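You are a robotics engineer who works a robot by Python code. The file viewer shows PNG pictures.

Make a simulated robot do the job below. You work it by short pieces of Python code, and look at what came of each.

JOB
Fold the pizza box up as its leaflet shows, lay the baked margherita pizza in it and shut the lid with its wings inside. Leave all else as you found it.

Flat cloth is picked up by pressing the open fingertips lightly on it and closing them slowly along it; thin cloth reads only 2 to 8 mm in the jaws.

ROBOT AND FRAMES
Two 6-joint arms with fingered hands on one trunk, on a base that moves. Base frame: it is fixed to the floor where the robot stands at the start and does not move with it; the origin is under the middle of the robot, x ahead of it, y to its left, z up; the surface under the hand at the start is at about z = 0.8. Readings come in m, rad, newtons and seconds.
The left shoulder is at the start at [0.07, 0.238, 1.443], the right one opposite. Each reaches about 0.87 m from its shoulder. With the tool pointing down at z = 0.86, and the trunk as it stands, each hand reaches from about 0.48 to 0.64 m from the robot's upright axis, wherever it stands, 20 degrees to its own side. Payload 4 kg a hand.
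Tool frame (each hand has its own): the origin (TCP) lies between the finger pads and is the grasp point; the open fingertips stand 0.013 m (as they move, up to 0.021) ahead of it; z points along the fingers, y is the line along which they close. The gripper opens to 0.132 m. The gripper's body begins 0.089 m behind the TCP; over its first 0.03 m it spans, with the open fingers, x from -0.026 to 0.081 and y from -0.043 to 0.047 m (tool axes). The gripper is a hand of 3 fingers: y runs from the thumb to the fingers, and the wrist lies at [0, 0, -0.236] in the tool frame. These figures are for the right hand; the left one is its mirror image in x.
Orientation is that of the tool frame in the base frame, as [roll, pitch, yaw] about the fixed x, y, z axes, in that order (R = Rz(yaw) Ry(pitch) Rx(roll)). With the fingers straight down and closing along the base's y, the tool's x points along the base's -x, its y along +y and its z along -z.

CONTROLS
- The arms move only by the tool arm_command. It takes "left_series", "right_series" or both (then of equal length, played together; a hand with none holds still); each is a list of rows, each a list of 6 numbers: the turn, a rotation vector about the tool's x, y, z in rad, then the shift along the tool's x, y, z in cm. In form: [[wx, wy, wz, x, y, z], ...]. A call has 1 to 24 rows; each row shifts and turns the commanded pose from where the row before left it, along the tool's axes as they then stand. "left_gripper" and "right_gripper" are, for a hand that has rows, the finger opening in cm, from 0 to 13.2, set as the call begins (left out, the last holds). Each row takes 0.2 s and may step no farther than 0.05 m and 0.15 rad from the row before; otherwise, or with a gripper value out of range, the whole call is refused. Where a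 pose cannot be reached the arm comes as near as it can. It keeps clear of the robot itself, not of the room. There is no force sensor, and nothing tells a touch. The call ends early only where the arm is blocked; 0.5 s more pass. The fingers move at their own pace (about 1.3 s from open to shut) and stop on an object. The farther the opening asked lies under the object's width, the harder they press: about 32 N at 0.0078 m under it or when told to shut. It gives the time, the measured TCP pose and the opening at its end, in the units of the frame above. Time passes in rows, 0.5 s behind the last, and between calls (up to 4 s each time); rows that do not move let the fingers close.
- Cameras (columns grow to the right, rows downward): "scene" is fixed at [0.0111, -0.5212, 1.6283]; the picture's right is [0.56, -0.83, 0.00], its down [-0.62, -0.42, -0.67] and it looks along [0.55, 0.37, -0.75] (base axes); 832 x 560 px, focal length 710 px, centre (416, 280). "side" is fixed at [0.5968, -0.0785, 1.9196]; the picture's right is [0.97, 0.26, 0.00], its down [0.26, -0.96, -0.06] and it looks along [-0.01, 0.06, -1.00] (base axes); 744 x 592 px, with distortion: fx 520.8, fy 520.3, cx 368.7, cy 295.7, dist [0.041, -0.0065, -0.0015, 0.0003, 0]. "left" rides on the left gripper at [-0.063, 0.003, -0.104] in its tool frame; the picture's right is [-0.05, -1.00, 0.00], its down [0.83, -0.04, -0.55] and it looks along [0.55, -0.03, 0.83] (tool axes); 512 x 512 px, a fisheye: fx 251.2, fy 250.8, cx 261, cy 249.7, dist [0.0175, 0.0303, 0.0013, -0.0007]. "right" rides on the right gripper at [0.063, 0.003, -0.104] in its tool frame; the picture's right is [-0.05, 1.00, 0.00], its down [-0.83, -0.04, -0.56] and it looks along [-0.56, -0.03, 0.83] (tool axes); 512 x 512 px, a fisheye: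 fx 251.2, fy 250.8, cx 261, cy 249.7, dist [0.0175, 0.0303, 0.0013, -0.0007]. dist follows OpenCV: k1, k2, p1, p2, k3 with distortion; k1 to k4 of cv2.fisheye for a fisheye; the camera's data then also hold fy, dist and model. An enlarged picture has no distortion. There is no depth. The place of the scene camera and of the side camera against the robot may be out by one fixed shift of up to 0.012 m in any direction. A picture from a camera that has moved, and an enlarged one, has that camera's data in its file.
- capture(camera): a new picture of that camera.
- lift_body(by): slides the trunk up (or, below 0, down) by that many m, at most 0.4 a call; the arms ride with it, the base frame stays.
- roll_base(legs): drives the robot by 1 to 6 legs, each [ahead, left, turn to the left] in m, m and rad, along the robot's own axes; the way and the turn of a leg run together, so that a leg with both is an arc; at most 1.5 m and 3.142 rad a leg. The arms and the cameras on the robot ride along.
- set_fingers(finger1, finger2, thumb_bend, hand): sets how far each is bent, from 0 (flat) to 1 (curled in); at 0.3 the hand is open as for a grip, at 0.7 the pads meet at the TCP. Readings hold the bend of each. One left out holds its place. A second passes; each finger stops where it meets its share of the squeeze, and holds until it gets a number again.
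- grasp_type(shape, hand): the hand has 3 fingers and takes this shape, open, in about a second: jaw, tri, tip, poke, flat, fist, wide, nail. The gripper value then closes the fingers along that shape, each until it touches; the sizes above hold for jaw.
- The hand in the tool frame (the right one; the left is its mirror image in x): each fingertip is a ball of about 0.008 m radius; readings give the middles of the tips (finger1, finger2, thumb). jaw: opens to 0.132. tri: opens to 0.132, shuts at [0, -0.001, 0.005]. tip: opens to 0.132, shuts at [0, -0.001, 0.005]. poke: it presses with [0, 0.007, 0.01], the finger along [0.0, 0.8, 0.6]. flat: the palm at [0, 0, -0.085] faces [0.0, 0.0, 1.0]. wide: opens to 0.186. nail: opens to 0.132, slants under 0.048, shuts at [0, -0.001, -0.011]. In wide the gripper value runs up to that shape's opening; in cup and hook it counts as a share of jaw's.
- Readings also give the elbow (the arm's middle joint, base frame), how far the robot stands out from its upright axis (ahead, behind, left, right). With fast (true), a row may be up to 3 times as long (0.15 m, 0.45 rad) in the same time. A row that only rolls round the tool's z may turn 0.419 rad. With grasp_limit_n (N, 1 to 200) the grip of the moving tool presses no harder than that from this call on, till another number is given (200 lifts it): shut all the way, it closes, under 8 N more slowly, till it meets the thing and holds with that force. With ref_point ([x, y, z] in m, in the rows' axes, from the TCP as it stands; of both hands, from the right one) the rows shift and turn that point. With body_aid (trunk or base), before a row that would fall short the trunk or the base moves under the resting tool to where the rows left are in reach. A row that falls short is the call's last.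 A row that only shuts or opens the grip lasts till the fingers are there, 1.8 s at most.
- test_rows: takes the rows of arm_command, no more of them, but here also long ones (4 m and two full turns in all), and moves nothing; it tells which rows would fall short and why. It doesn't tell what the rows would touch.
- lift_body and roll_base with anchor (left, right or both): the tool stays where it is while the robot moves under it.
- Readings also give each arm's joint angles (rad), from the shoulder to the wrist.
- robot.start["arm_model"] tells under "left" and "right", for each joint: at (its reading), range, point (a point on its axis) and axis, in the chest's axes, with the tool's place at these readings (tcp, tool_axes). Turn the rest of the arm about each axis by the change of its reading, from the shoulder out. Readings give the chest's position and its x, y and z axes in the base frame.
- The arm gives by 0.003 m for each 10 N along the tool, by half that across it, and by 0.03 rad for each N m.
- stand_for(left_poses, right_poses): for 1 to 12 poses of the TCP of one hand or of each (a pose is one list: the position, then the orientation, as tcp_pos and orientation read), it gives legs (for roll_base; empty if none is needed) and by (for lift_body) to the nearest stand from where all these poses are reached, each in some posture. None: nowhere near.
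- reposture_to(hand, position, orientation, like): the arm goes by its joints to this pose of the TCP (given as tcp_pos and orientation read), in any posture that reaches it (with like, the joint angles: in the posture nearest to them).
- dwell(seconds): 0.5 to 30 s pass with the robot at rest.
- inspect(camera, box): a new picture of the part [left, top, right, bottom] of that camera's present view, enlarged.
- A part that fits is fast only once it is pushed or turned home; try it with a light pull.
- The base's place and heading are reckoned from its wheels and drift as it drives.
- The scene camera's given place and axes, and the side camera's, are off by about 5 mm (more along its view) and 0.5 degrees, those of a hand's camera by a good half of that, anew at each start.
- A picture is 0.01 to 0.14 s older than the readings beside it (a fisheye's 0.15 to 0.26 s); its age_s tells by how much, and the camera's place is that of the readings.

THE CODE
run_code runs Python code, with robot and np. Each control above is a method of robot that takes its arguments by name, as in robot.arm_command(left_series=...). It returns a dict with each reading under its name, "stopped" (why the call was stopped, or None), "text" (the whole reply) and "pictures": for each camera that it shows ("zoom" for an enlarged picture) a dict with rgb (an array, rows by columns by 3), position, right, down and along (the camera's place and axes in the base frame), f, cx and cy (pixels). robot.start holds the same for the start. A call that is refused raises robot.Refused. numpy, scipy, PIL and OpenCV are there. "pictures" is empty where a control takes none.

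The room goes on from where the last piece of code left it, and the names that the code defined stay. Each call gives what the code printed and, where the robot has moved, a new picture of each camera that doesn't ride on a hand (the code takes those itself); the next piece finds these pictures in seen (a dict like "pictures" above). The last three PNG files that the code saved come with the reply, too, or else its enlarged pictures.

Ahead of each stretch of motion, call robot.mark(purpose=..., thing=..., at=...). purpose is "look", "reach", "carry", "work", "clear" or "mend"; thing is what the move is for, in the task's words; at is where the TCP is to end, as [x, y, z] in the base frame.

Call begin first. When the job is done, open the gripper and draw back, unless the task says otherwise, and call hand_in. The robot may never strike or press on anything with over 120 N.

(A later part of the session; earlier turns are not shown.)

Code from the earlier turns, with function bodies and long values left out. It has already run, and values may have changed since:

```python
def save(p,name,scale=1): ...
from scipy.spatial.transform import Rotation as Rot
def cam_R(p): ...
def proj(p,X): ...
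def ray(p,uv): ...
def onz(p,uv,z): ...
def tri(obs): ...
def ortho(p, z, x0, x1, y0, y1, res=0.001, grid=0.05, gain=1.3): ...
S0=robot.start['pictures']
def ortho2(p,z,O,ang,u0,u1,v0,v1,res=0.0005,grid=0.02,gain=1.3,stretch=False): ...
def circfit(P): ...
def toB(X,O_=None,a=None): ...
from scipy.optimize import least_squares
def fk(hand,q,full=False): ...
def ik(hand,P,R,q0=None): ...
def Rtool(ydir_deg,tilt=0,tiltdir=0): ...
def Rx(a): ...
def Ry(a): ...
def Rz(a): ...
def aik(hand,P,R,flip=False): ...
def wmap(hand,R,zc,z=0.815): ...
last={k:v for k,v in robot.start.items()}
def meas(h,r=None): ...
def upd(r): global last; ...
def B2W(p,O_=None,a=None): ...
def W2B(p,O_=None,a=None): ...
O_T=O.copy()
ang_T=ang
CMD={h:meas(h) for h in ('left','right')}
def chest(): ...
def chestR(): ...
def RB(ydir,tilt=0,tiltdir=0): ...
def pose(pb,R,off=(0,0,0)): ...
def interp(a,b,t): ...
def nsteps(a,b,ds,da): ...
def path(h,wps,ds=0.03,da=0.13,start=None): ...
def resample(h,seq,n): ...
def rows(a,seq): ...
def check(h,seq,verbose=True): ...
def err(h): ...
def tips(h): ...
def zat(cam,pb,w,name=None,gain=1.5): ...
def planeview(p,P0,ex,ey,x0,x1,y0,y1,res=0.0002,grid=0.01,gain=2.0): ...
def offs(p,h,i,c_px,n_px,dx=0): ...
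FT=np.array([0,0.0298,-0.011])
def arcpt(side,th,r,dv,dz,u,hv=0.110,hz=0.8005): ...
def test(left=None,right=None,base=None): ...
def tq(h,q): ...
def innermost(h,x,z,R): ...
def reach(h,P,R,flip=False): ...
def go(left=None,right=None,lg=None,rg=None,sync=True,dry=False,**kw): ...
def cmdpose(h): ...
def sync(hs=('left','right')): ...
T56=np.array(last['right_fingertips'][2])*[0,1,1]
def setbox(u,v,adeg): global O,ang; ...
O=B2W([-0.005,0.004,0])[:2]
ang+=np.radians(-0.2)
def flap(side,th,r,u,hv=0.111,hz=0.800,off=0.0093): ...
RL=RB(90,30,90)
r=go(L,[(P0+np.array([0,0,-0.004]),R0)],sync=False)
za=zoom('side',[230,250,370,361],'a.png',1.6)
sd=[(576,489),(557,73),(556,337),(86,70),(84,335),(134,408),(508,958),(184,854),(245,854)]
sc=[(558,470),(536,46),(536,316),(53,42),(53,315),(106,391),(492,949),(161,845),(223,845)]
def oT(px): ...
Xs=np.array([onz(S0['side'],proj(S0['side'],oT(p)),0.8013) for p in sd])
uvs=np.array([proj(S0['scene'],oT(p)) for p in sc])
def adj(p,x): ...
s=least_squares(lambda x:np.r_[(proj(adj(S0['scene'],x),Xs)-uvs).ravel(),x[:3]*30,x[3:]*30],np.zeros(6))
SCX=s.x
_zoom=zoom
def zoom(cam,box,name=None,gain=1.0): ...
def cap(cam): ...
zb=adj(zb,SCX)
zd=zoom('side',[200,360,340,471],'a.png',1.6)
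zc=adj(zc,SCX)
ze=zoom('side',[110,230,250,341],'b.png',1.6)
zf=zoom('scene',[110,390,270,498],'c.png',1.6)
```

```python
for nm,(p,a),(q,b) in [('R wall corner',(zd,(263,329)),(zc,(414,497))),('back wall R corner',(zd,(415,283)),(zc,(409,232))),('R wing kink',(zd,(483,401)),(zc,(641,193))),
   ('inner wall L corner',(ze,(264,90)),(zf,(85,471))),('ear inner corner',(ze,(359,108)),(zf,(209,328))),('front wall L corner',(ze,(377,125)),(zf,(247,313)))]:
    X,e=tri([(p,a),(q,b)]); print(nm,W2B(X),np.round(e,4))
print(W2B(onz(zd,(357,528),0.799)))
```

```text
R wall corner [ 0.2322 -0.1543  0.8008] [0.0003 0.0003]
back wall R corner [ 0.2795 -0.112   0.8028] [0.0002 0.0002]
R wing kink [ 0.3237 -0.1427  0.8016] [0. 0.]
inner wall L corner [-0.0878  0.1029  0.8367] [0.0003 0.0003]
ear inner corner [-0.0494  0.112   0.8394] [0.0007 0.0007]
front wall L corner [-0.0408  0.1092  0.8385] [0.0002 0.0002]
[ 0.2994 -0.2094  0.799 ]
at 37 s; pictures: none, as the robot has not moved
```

```python
L=path('left',[pose([0.025,0.135,0.822],RL,FT),pose([0.014,0.149,0.80],RL,FT),pose([0.012,0.149,0.785],RL,FT)],ds=0.014)
robot.mark(purpose='mend',thing='left side wall of the box',at=list(L[-1][0]))
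r=go(L); print(tips('left'),tips('right'))
RHo=RB(90,46,-90)
for u in (0.11,0.12):
  for v in (0.0,0.01,0.02):
    go(right=path('right',[pose([0.122,-0.055,0.822],RB(90,36,-90),T56),pose([u,v,0.826],RHo,T56),pose([u,v,0.80],RHo,T56)],ds=0.02),dry=True)
ps=zoom('side',[110,220,460,500]);save(ortho2(ps,0.801,O,ang,-0.12,0.30,-0.19,0.19,res=0.0005,grid=0.02,stretch=2.5),'a.png')
```

```text
left rows 8 min margin 0.14 body at 0 q_end [ 0.08  0.04  0.    1.35  0.57 -1.45  1.52]
left at [0.0113 0.1185 0.7911] err mm [-0.7  0.8  0.7] deg [-0.1 -0.1  0.2] gap 0.0432
right at [ 0.1282 -0.0231  0.8284] err mm [ 3.6 -0.9  8.6] deg [-1.1 -0.5  0. ] gap 0.0553
[[ 0.0233  0.1498  0.7856]
 [-0.0011  0.1494  0.7861]
 [ 0.0117  0.0973  0.8173]] [[ 0.1161  0.004   0.8536]
 [ 0.1405  0.002   0.8541]
 [ 0.1273 -0.0584  0.8126]]
right rows 6 min margin 0.02 body at 3 q_end [ 0.57 -0.2   0.    0.59  0.69 -1.19 -1.76]
right rows 7 min margin 0.01 body at 4 q_end [ 0.58 -0.22  0.    0.56  0.68 -1.17 -1.76]
right hand would fall short: row 5 (row 5: the arm would meet the robot's body; short by 0.017 m and 0.035 rad; another posture of the arm reaches the last pose; with body_aid the robot looks for a place from which the rows are in reach)
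right fingertips at the last pose, as now bent (base frame): [[0.31, -0.103, 0.851], [0.334, -0.107, 0.851], [0.313, -0.157, 0.799]]
right rows 7 min margin -0.01 body at 4 q_end [ 0.6  -0.23  0.    0.53  0.68 -1.14 -1.76]
right hand would fall short: row 4, 5 (row 4: the arm would meet the robot's body; short by 0.012 m and 0.035 rad; another posture of the arm reaches the last pose; with body_aid the robot looks for a place from which the rows are in reach)
right fingertips at the last pose, as now bent (base frame): [[0.312, -0.093, 0.851], [0.336, -0.097, 0.851], [0.315, -0.147, 0.799]]
right rows 6 min margin 0.04 body at 3 q_end [ 0.65 -0.2   0.    0.45  0.72 -1.14 -1.8 ]
right rows 7 min margin 0.00 stretch at 6 q_end [ 0.67 -0.21  0.    0.4   0.72 -1.11 -1.81]
right rows 7 min margin -0.06 stretch at 6 q_end [ 0.7  -0.22  0.    0.34  0.73 -1.07 -1.82]
right hand would fall short: row 5 (row 5: the arm would meet the robot's body; short by 0.007 m and 0.017 rad; another posture of the arm reaches the last pose; with body_aid the robot looks for a place from which the rows are in reach)
right fingertips at the last pose, as now bent (base frame): [[0.322, -0.095, 0.851], [0.346, -0.099, 0.851], [0.325, -0.149, 0.799]]
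at 39 s; pictures: scene, side, a.png
```

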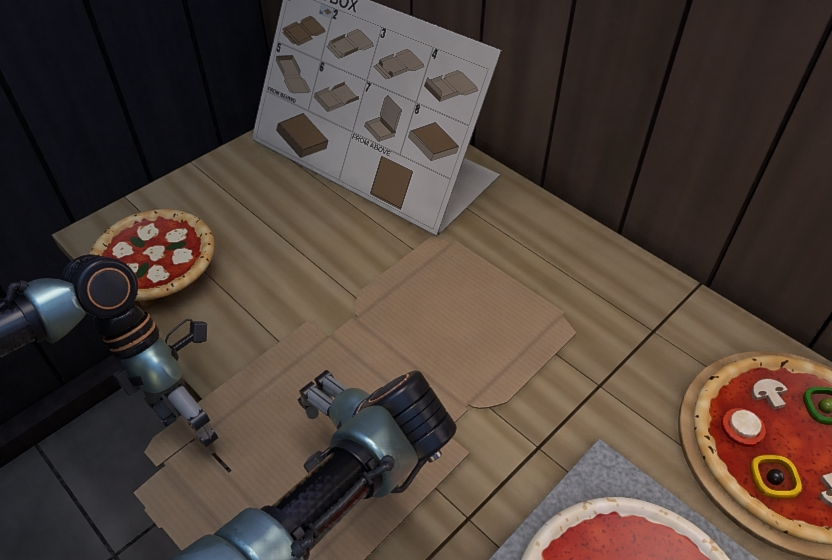

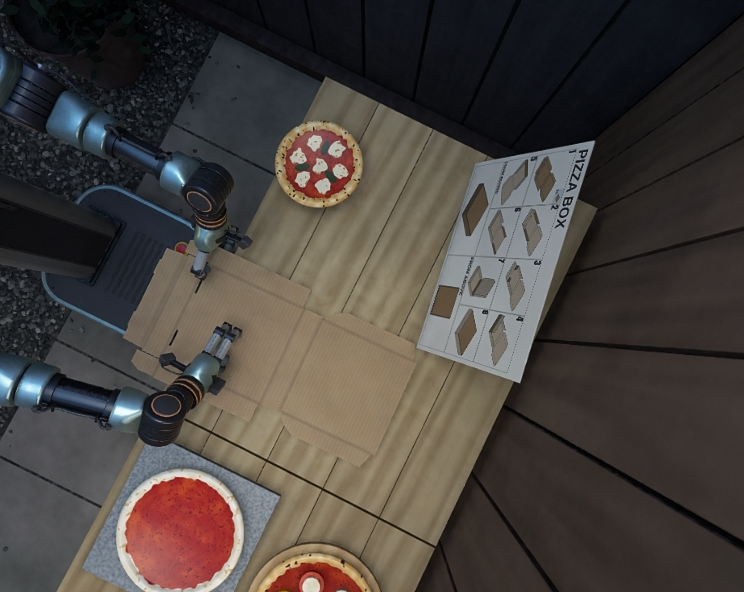

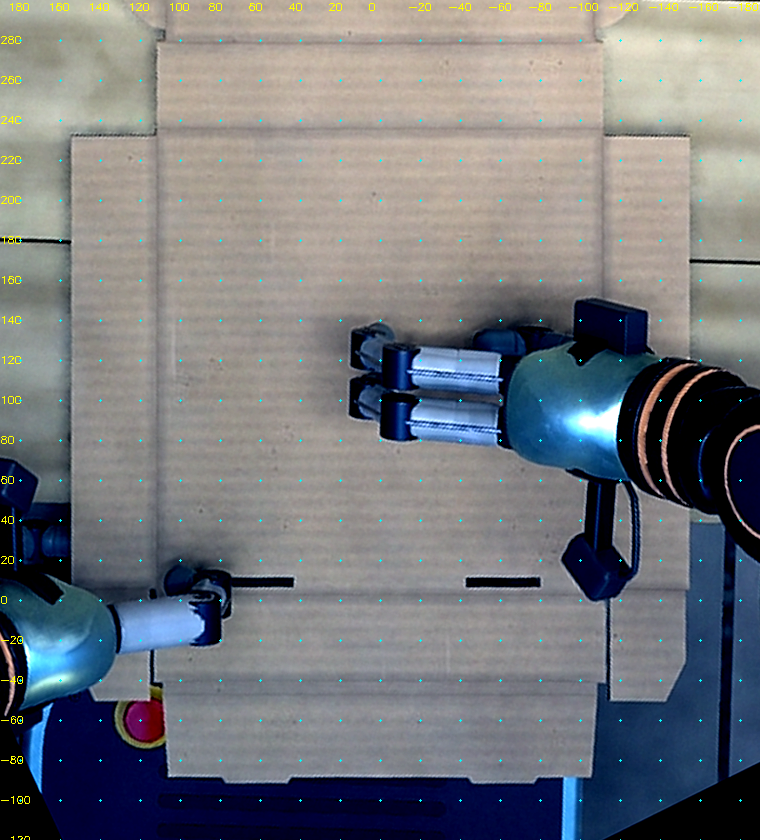

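```python
O=B2W([0.004,-0.001,0])[:2]
T80=np.array([0,-0.049,0.008])
for tilt in (46,54):
  for u,v in ((0.115,0.0),(0.125,0.0),(0.125,0.012),(0.11,0.025),(0.12,0.03)):
    RHo=RB(90,tilt,-90)
    s=path('right',[pose([0.122,-0.055,0.835],RB(90,38,-90),T56),pose([u,v,0.83],RHo,T80),pose([u,v,0.797],RHo,T80)],ds=0.02)
    print(tilt,u,v,round(check('right',s,False),3),reach('right',*s[-1])[0].round(2),test(right=s)[:70])
```

```text
46 0.115 0.0 0.023 [ 0.57 -0.2   0.    0.65  0.68 -1.23 -1.73] every row is in reach
right fingertips at the last pose, as now bent (
46 0.125 0.0 0.045 [ 0.64 -0.19  0.    0.53  0.7  -1.19 -1.76] every row is in reach
right fingertips at the last pose, as now bent (
46 0.125 0.012 0.029 [ 0.66 -0.21  0.    0.49  0.7  -1.17 -1.76] every row is in reach
right fingertips at the last pose, as now bent (
46 0.11 0.025 -0.025 [ 0.56 -0.24  0.    0.64  0.65 -1.2  -1.71] right hand would fall short: row 5, 6 (row 5: the arm would meet the r
46 0.12 0.03 -0.007 [ 0.65 -0.24  0.    0.49  0.67 -1.15 -1.74] right hand would fall short: row 6, 7 (row 6: the arm would meet the r
54 0.115 0.0 0.073 [ 0.62 -0.14  0.    0.49  0.89 -1.22 -1.88] every row is in reach
right fingertips at the last pose, as now bent (
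Traceback (most recent call last):
  File "code49", line 8, in <module>
    print(tilt,u,v,round(check('right',s,False),3),reach('right',*s[-1])[0].round(2),test(right=s)[:70])
                                                   ^^^^^^^^^^^^^^^^^^^^^^^^^^^^^^
AttributeError: 'NoneType' object has no attribute 'round'
at 39 s; pictures: scene, side
```

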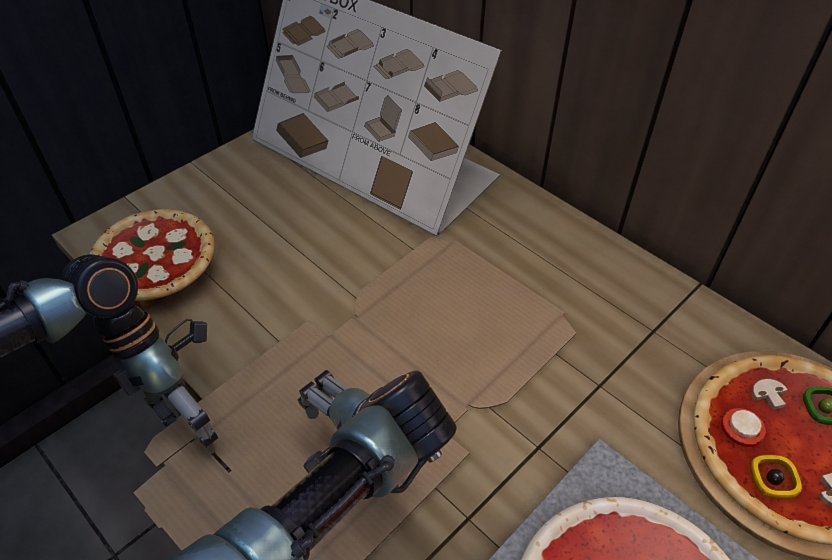

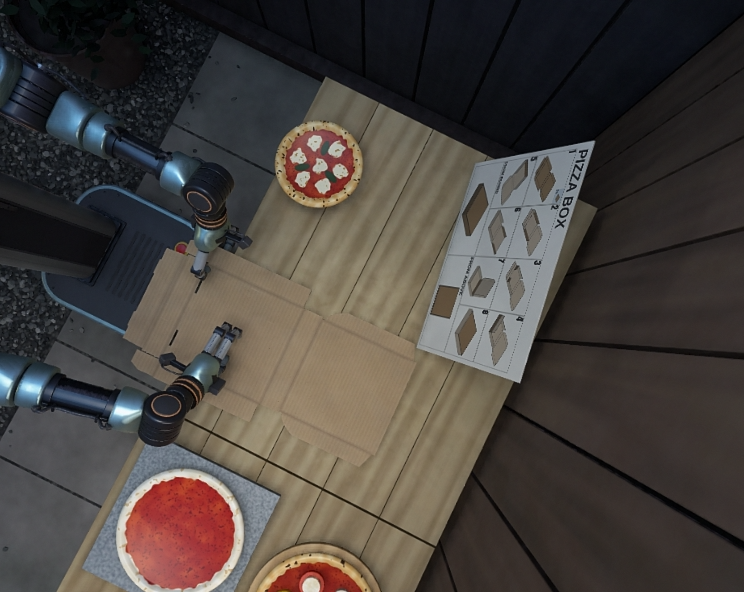

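```python
RHo=RB(90,50,-90)
s=path('right',[pose([0.12,-0.055,0.822],RB(90,37,-90),T56),pose([0.118,0.012,0.824],RHo,T80)],ds=0.025)
robot.mark(purpose='mend',thing='pizza box base',at=list(s[-1][0]))
r=go(right=s)
r=go(right=[CMD['right']]+path('right',[pose([0.118,0.012,0.804],RHo,T80)],ds=0.006),rg=8.0); print(tips('right'),last['right_fingertips'])
ps=zoom('side',[110,220,460,500]);save(ortho2(ps,0.801,O,ang,-0.12,0.30,-0.19,0.19,res=0.0005,grid=0.02,stretch=2.5),'a.png')
zat('left',tips('right')[2],150,'b.png',2);
```

```text
right rows 4 min margin 0.05 body at 3 q_end [ 0.54 -0.2   0.    0.75  0.73 -1.3  -1.7 ]
left at [0.0088 0.1181 0.7896] err mm [ 0.8 -0.6 -0.8] deg [-0.1  0.1  0.2] gap 0.0433
right at [0.1185 0.0354 0.8675] err mm [ 0.5 -1.9  0.8] deg [-0.3 -0.1 -0. ] gap 0.0555
right rows 5 min margin 0.04 body at 0 q_end [ 0.58 -0.19  0.    0.62  0.76 -1.24 -1.76]
left at [0.0077 0.1181 0.7904] err mm [-0.3 -0.6  0. ] deg [ 0.1 -0.1  0.1] gap 0.0433
right at [0.1181 0.0355 0.8499] err mm [ 0.1 -1.9  3.2] deg [-0.3  0.  -0.1] gap 0.0754
[[0.106  0.0707 0.8835]
 [0.1306 0.0702 0.8831]
 [0.1185 0.0104 0.8144]] [[0.0122, 0.0484, 0.0051], [-0.0124, 0.0478, 0.005], [-0.0004, -0.0433, 0.0039]]
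at 42 s; pictures: scene, side, a.png, b.png
```

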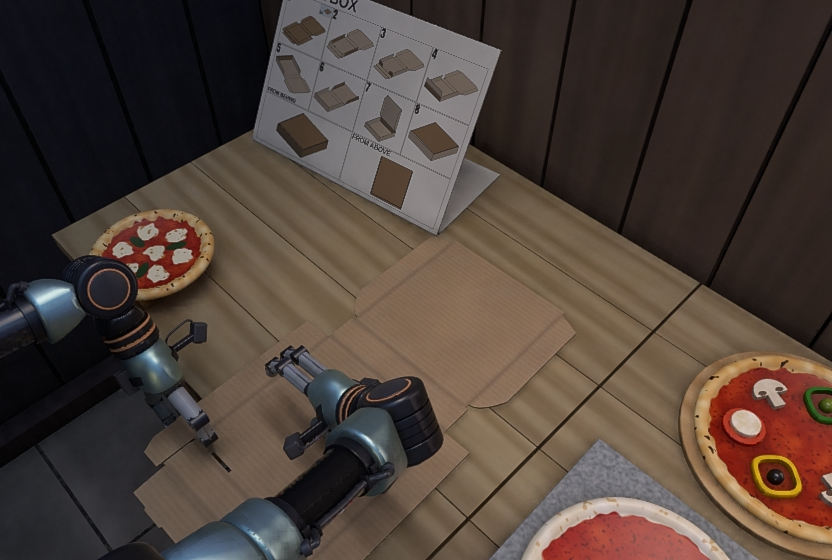

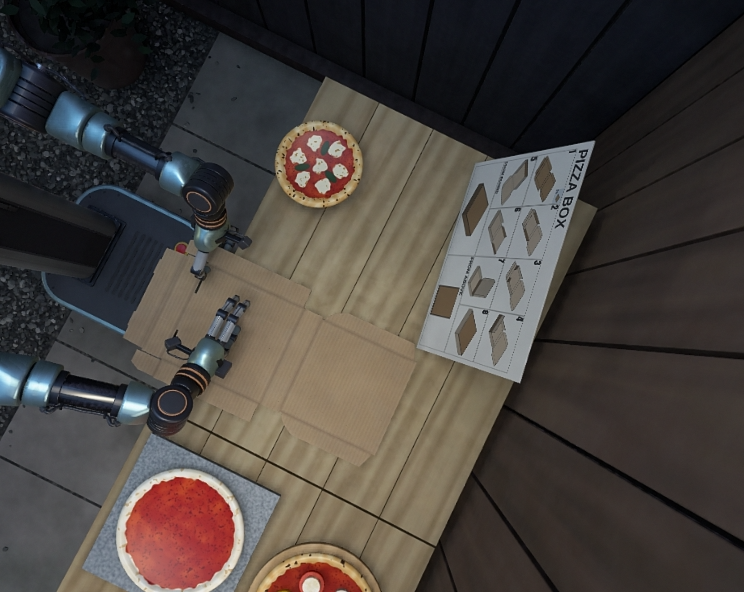

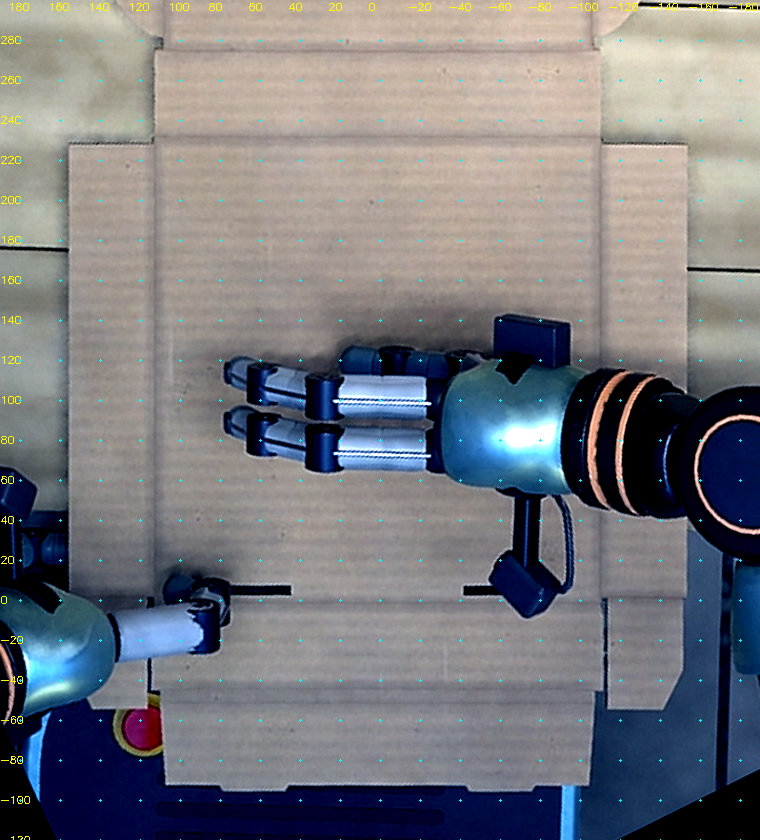

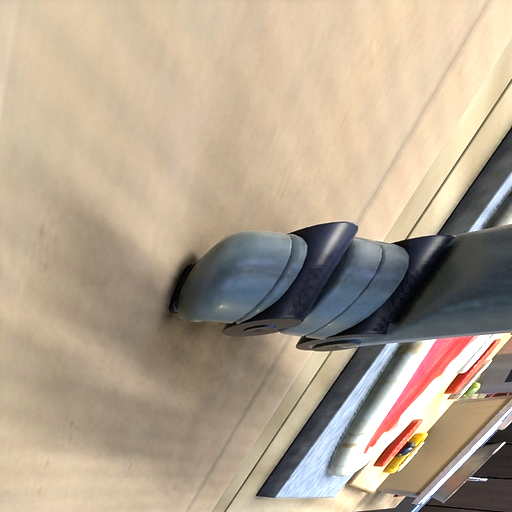

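```python
P0,R0=CMD['right']
L=[pose([0.011,0.147,0.786],RL,FT)]*2+[pose(flap(1,t,0.036,0.012),RL,FT) for t in (0,10,20,30,40)]
robot.mark(purpose='work',thing='left side wall of the box',at=list(L[-1][0]))
r=go(L,[(P0+np.array([0,0,-0.003]),R0),(P0+np.array([0,0,-0.006]),R0)],sync=False); print(tips('left'),tips('right'))
za=zoom('side',[230,250,370,361],'a.png',1.6); zb=zoom('scene',[260,260,400,354],'b.png',1.6);zat('left',[0.01,0.11,0.82],250,'c.png',2);
```

```text
left rows 7 min margin 0.21 body at 6 q_end [ 0.06  0.03  0.    1.48  0.56 -1.53  1.57]
right rows 7 min margin 0.08 body at 0 q_end [ 0.61 -0.19  0.    0.55  0.78 -1.2  -1.79]
left at [0.0102 0.1123 0.8205] err mm [-1.8 -1.  -0.9] deg [-0.3  0.1  0. ] gap 0.0446
right at [0.1218 0.037  0.8496] err mm [ 3.8 -0.3  8.9] deg [-0.7  0.3 -0.2] gap 0.0822
[[ 0.0218  0.1453  0.8122]
 [-0.002   0.146   0.8127]
 [ 0.0107  0.0912  0.8468]] [[0.1099 0.0725 0.883 ]
 [0.1345 0.0719 0.8825]
 [0.1215 0.0105 0.8128]]
at 45 s; pictures: scene, side, a.png, b.png, c.png
```

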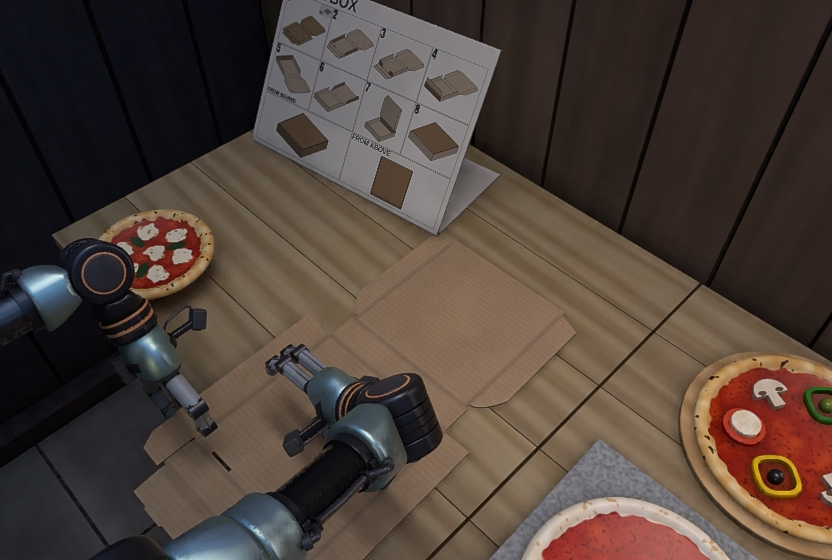

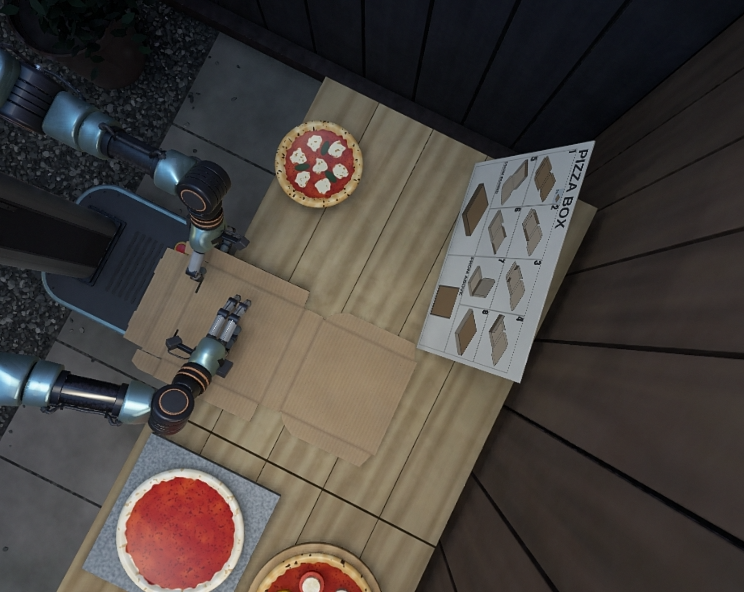

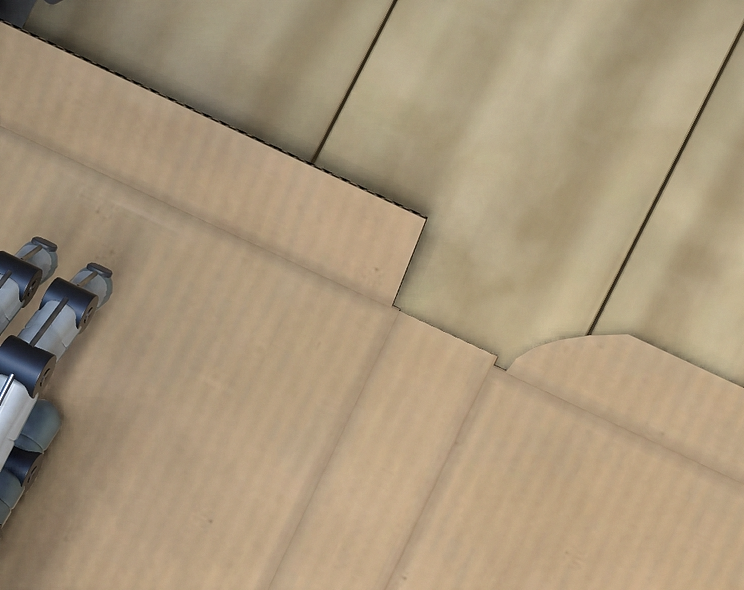

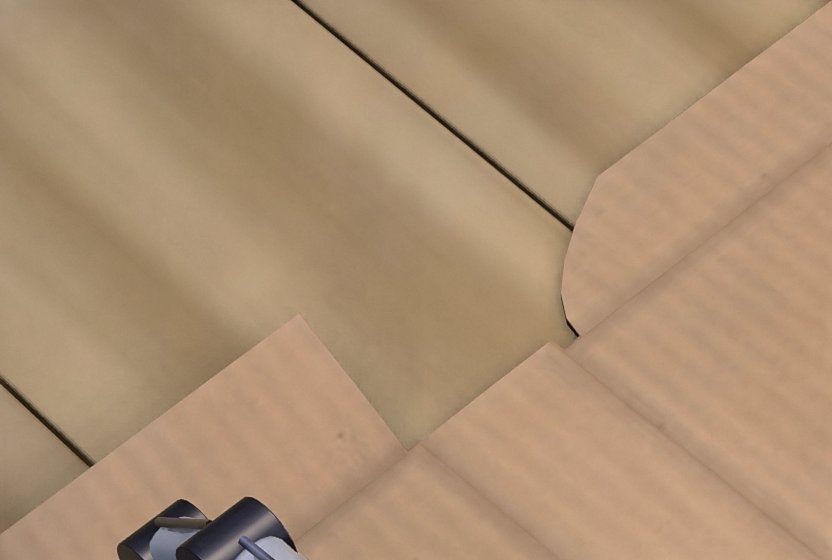

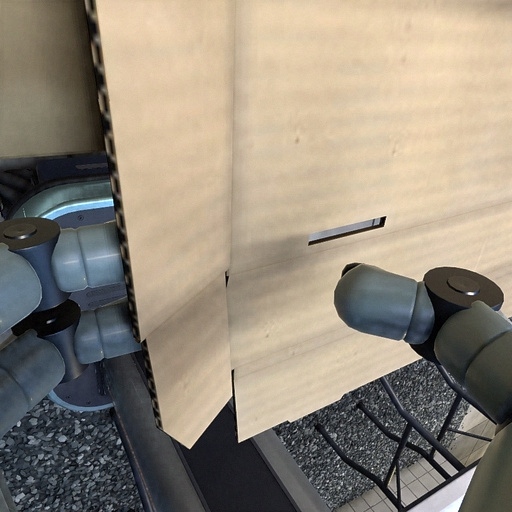

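```python
print(W2B(tri([(za,(426,218)),(zb,(299,315))])[0]),W2B(tri([(za,(394,305)),(zb,(409,449))])[0]))
L=[pose(flap(1,t,0.035,0.012+0.012*np.clip((t-40)/40,0,1)),RL,FT) for t in (52,64,76,88,98,107,115)]
r=go(L); print(tips('left'),tips('right'))
za=zoom('side',[230,250,370,361],'a.png',1.6); zb=zoom('scene',[260,260,400,354],'b.png',1.6);zat('left',[0.01,0.11,0.82],250,'c.png',2);
```

```text
[0.2294 0.1514 0.8205] [0.2298 0.1145 0.8003]
left rows 7 min margin 0.11 body at 6 q_end [ 0.1  -0.07  0.    1.49  0.45 -1.58  1.61]
left at [0.0232 0.0757 0.8419] err mm [-0.8  2.4  0.9] deg [ 0.3 -0.1  0.1] gap 0.0419
right at [0.1223 0.037  0.8514] err mm [ 4.3 -0.4 10.7] deg [-0.7 -0.3 -0.2] gap 0.0827
[[0.0363 0.1053 0.84  ]
 [0.0115 0.1063 0.8383]
 [0.0236 0.0544 0.868 ]] [[0.1101 0.0725 0.8847]
 [0.1347 0.072  0.8844]
 [0.123  0.0073 0.8134]]
at 47 s; pictures: scene, side, a.png, b.png, c.png
```

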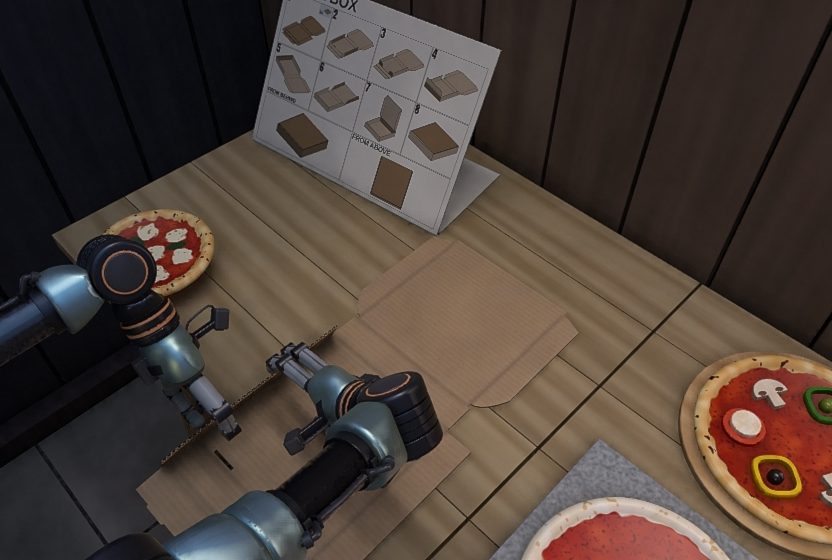

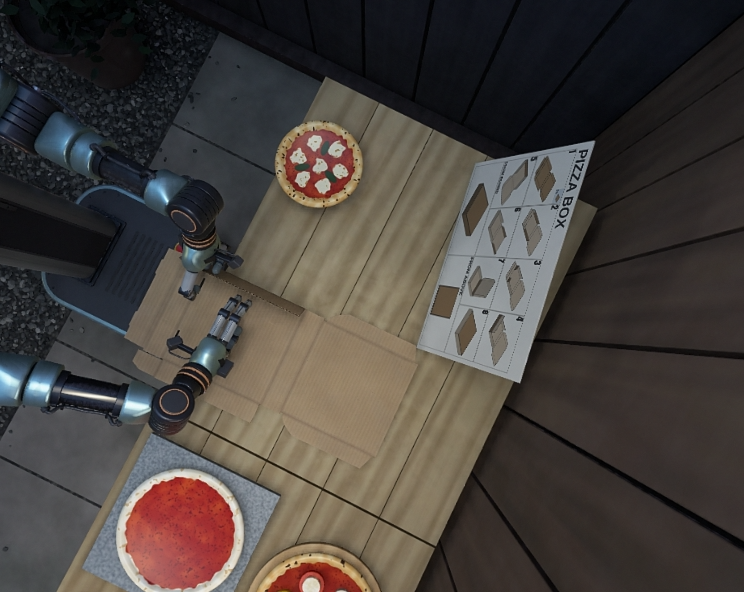

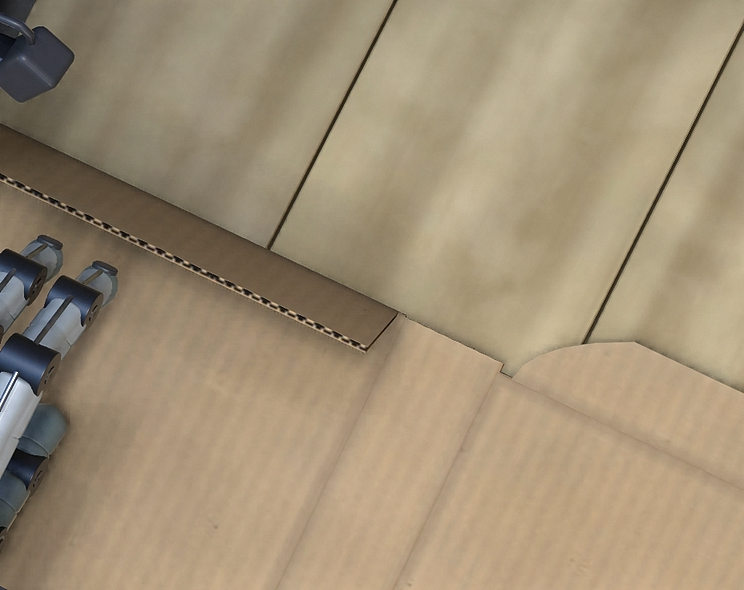

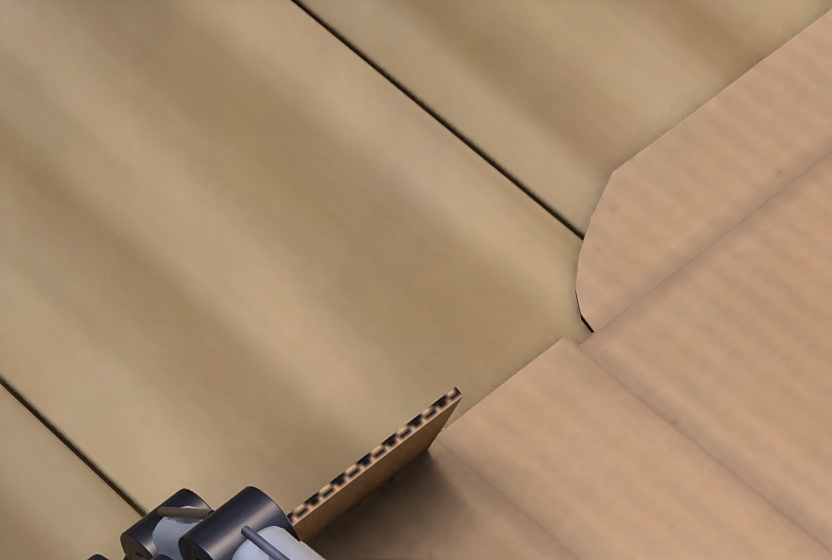

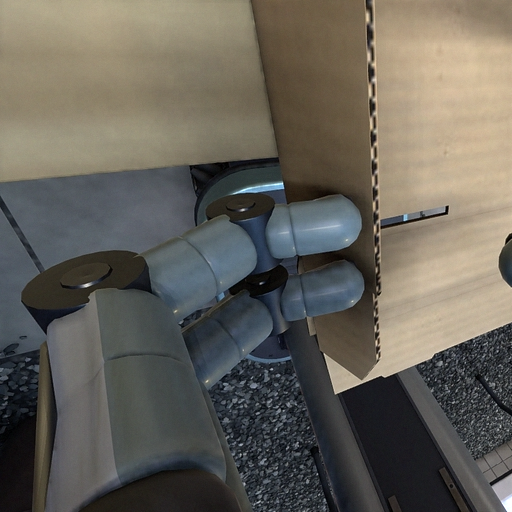

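```python
A=tri([(za,(367,348)),(zb,(459,391))]);H=tri([(za,(399,314)),(zb,(428,449))]);print(W2B(A[0]),A[1],W2B(H[0]),H[1])
L=path('left',[pose([0.024,0.142,0.838],RL,FT)],ds=0.013)
robot.mark(purpose='clear',thing='left side wall of the box',at=list(L[-1][0]))
r=go(L)
za=zoom('side',[230,250,370,361],'a.png',1.6); zb=zoom('scene',[260,260,400,354],'b.png',1.6);zat('left',[0.01,0.11,0.82],250,'c.png',2);
```

```text
[0.2324 0.0953 0.8377] [0.0007708557366135117, 0.0007708557366134705] [0.2332 0.1119 0.7994] [0.0006304403304717379, 0.0006304403304716533]
left rows 3 min margin 0.14 body at 0 q_end [ 0.1   0.03  0.    1.5   0.55 -1.59  1.61]
left at [0.0243 0.1074 0.8439] err mm [ 0.3 -3.3  0.5] deg [0.1 0.1 0. ] gap 0.042
right at [0.123  0.037  0.8495] err mm [ 5.  -0.3  8.8] deg [-0.6 -0.3 -0.2] gap 0.0827
at 49 s; pictures: scene, side, a.png, b.png, c.png
```

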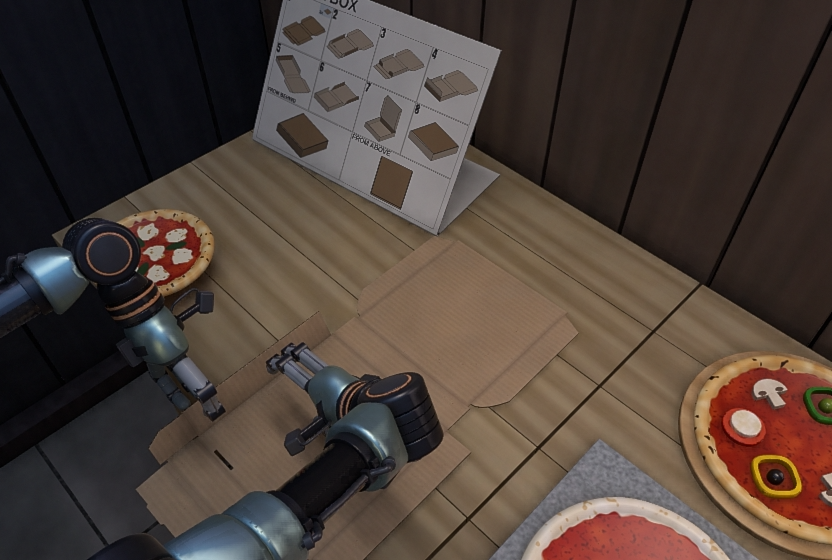

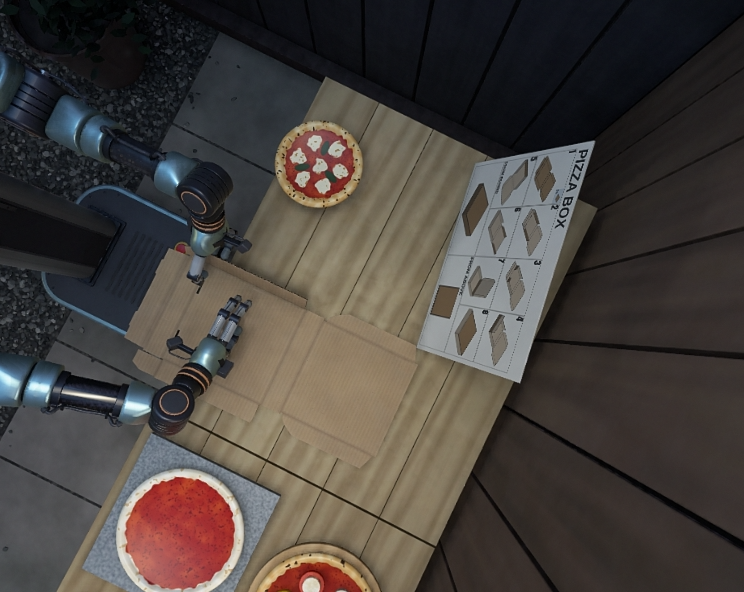

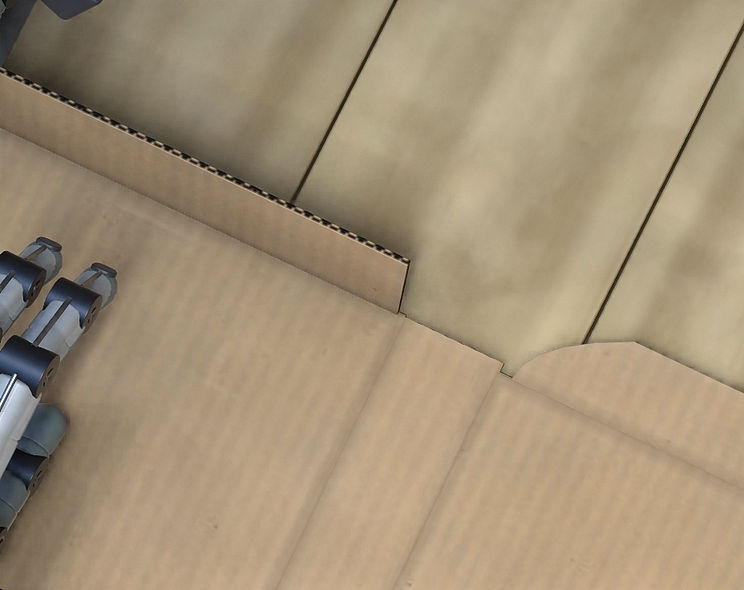

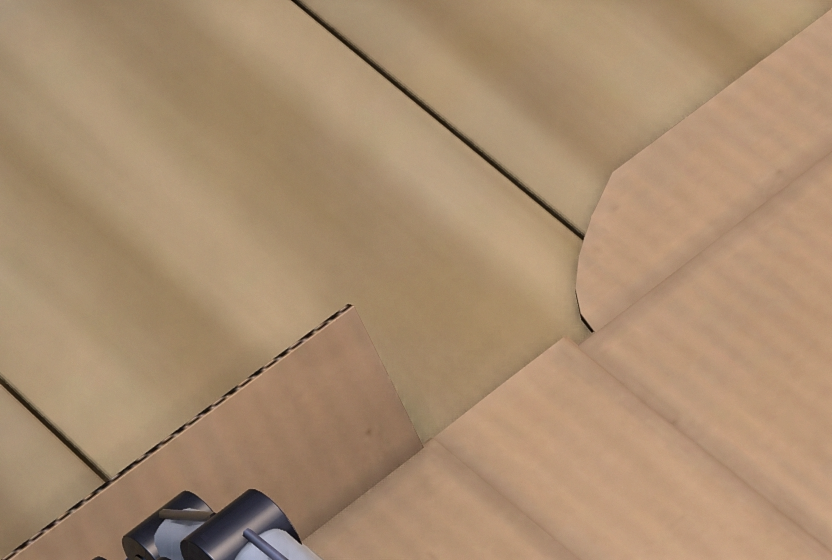

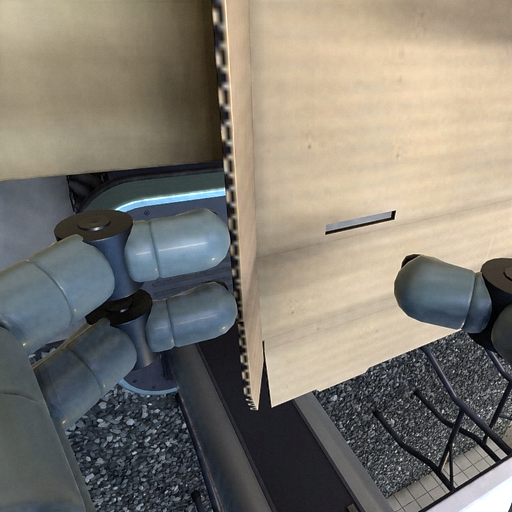

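```python
A=tri([(za,(409,261)),(zb,(351,304))]);H=tri([(za,(399,314)),(zb,(425,448))]);a,h=W2B(A[0]),W2B(H[0]);print(a,A[1],h,H[1],np.degrees(np.arctan2(a[2]-h[2],a[1]-h[1])))
print(tips('left'),last['left_fingertips'])
zat('left',tips('left')[0],70,'c.png',2); zat('side',tips('left')[0],70,'b.png',2);
```

```text
[0.2326 0.1332 0.8374] [0.000506817864562756, 0.0005068178645628415] [0.233  0.1121 0.7998] [0.0002727252140669196, 0.0002727252140667964] 60.7105147088576
[[0.0359 0.1382 0.8374]
 [0.0126 0.1383 0.838 ]
 [0.0247 0.0862 0.87  ]] [[-0.0116, 0.0299, -0.0097], [0.0117, 0.0297, -0.0103], [-0.0004, -0.0314, -0.0121]]
at 49 s; pictures: c.png, b.png
```

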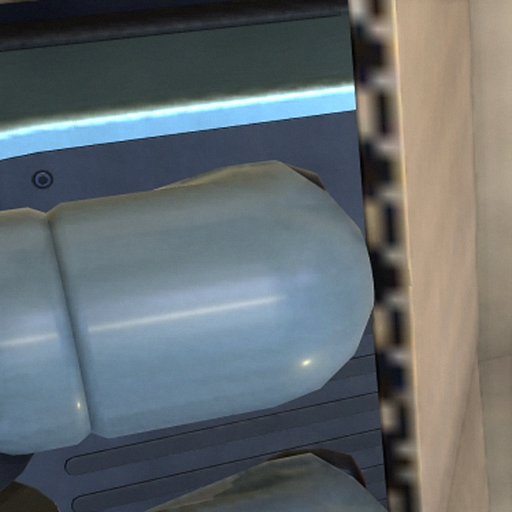

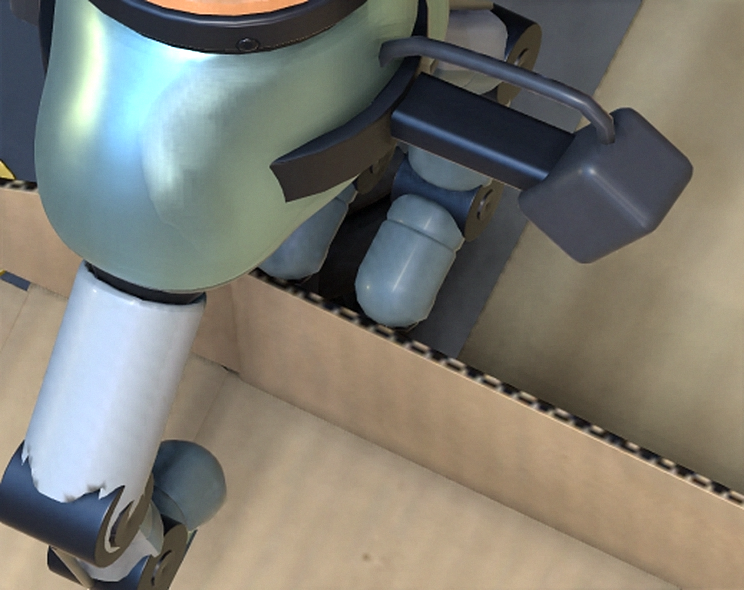

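```python
O=B2W([0.003,0.0,0])[:2]
L=[pose([0.02,0.135,0.830],RL,FT)]+[pose(flap(1,t,0.033,0.018),RL,FT) for t in (88,104,118,131,143,152,158)]
robot.mark(purpose='work',thing='left side wall of the box',at=list(L[-1][0]))
r=go(L); print(tips('left'))
za=zoom('side',[230,250,370,361],'a.png',1.6); zb=zoom('scene',[260,270,400,364],'b.png',1.6);zat('left',[0.01,0.09,0.82],250,'c.png',2);
```

```text
left rows 8 min margin 0.06 body at 7 q_end [ 0.1  -0.12  0.    1.44  0.4  -1.52  1.59]
left at [0.019  0.0606 0.8297] err mm [1.  8.  3.3] deg [ 1.  -0.2  0.2] gap 0.043
right at [0.1202 0.037  0.8498] err mm [ 5.2 -0.4  9.1] deg [-1.1 -0.5 -0.1] gap 0.0826
[[0.0305 0.0914 0.8265]
 [0.0068 0.0922 0.825 ]
 [0.0194 0.039  0.8555]]
at 51 s; pictures: scene, side, a.png, b.png, c.png
```

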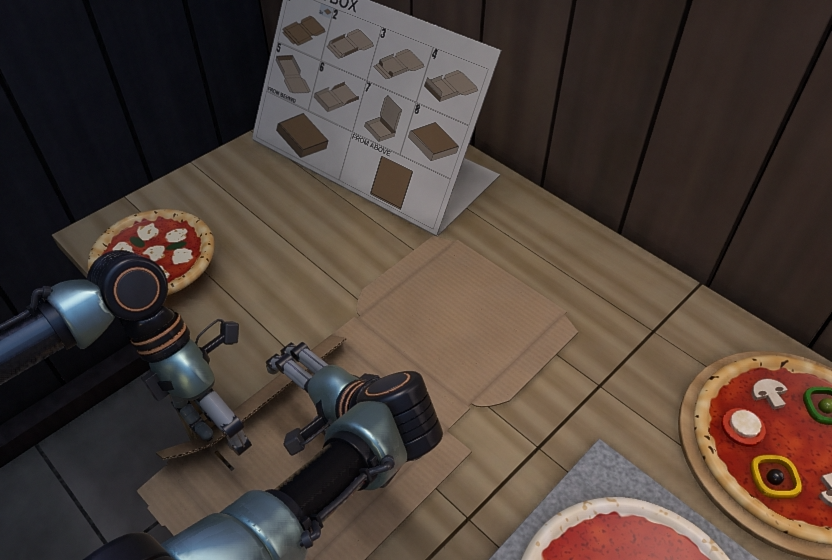

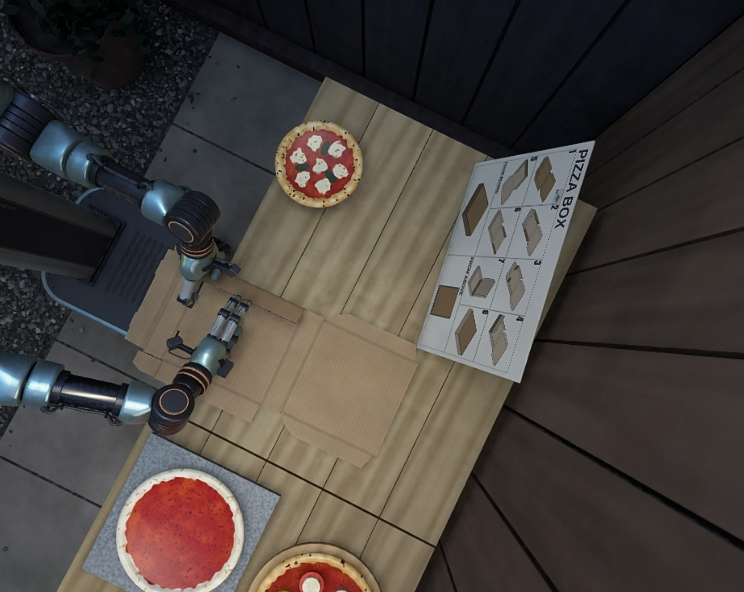

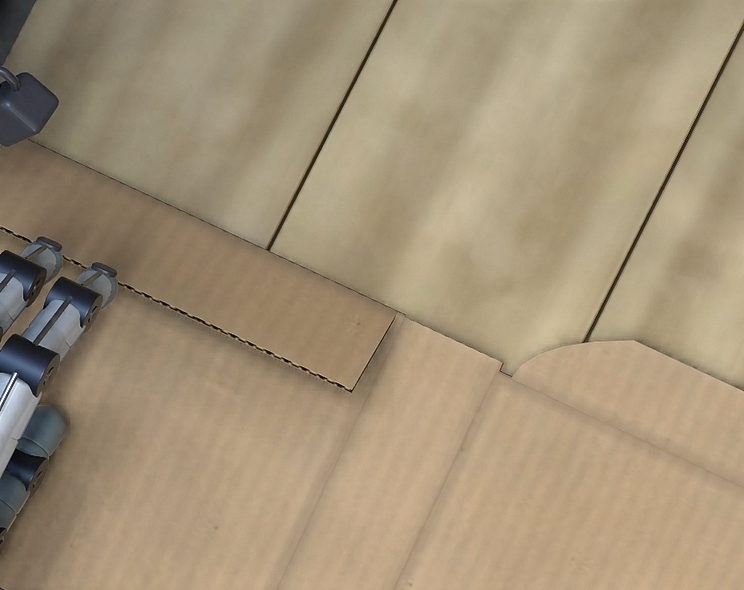

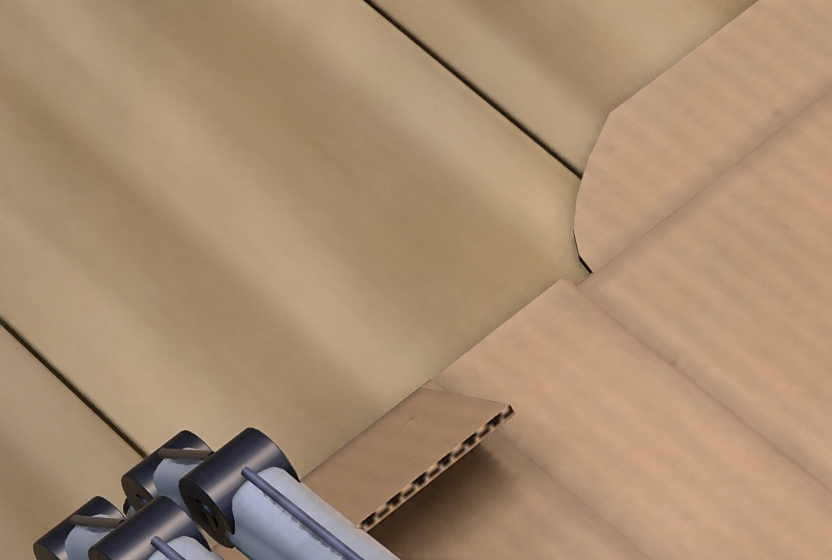

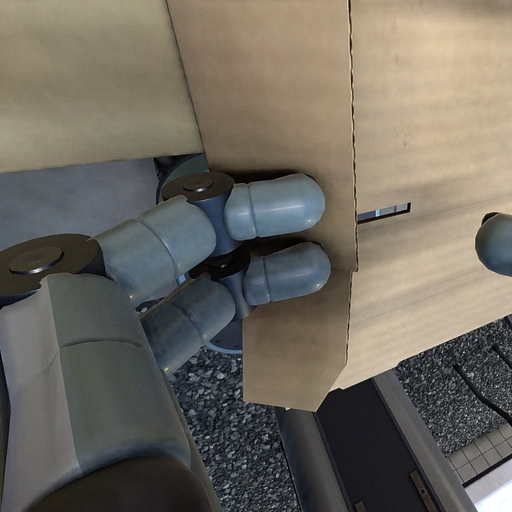

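```python
def wall_angle(pa,pb,h):
    A=tri([(za,pa),(zb,pb)]); a=W2B(A[0]); print(a,np.round(A[1],4),np.degrees(np.arctan2(a[2]-0.7998,abs(a[1])-h)))
wall_angle((351,390),(513,408),0.1125)
r=go([pose([0.018,0.080,0.816],RL,FT)]); print(tips('left'))
za=zoom('side',[230,250,370,361],'a.png',1.6); zb=zoom('scene',[260,270,400,364],'b.png',1.6)
L=[pose(flap(1,t,0.033,0.018),RL,FT) for t in (150,135,118,100,82,64)]
robot.mark(purpose='clear',thing='left side wall of the box',at=list(L[-1][0]))
r=go(L); print(tips('left'))
za2=zoom('side',[230,250,370,361],None,1.6); zb2=zoom('scene',[260,270,400,364],None,1.6)
save(np.clip(np.hstack([za2['rgb'][:560],zb2['rgb']])*1.6,0,255).astype(np.uint8),'c.png')
```

```text
[0.2289 0.0774 0.8252] [0.0006 0.0006] 144.16992125801954
left rows 1 min margin 0.04 body at 0 q_end [ 0.11 -0.14  0.    1.4   0.39 -1.5   1.58]
left at [0.018  0.0586 0.8283] err mm [0.  9.9 6.9] deg [ 1.4 -0.5  0.2] gap 0.0419
right at [0.1208 0.0363 0.8513] err mm [ 5.8 -1.  10.6] deg [-1.1 -0.7 -0.1] gap 0.0822
[[0.0296 0.089  0.8256]
 [0.0057 0.0889 0.8251]
 [0.0183 0.0368 0.8539]]
left rows 6 min margin 0.06 body at 0 q_end [ 0.1  -0.    0.    1.45  0.52 -1.55  1.58]
left at [0.0183 0.1019 0.8311] err mm [ 0.3 -0.6  0.1] deg [ 0.1 -0.1  0.2] gap 0.0428
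right at [0.1217 0.034  0.8501] err mm [ 6.7 -3.4  9.4] deg [-0.8 -0.3 -0.2] gap 0.0818
[[0.031  0.1331 0.8247]
 [0.0062 0.134  0.8254]
 [0.0187 0.0807 0.8573]]
at 53 s; pictures: scene, side, a.png, b.png, c.png
```

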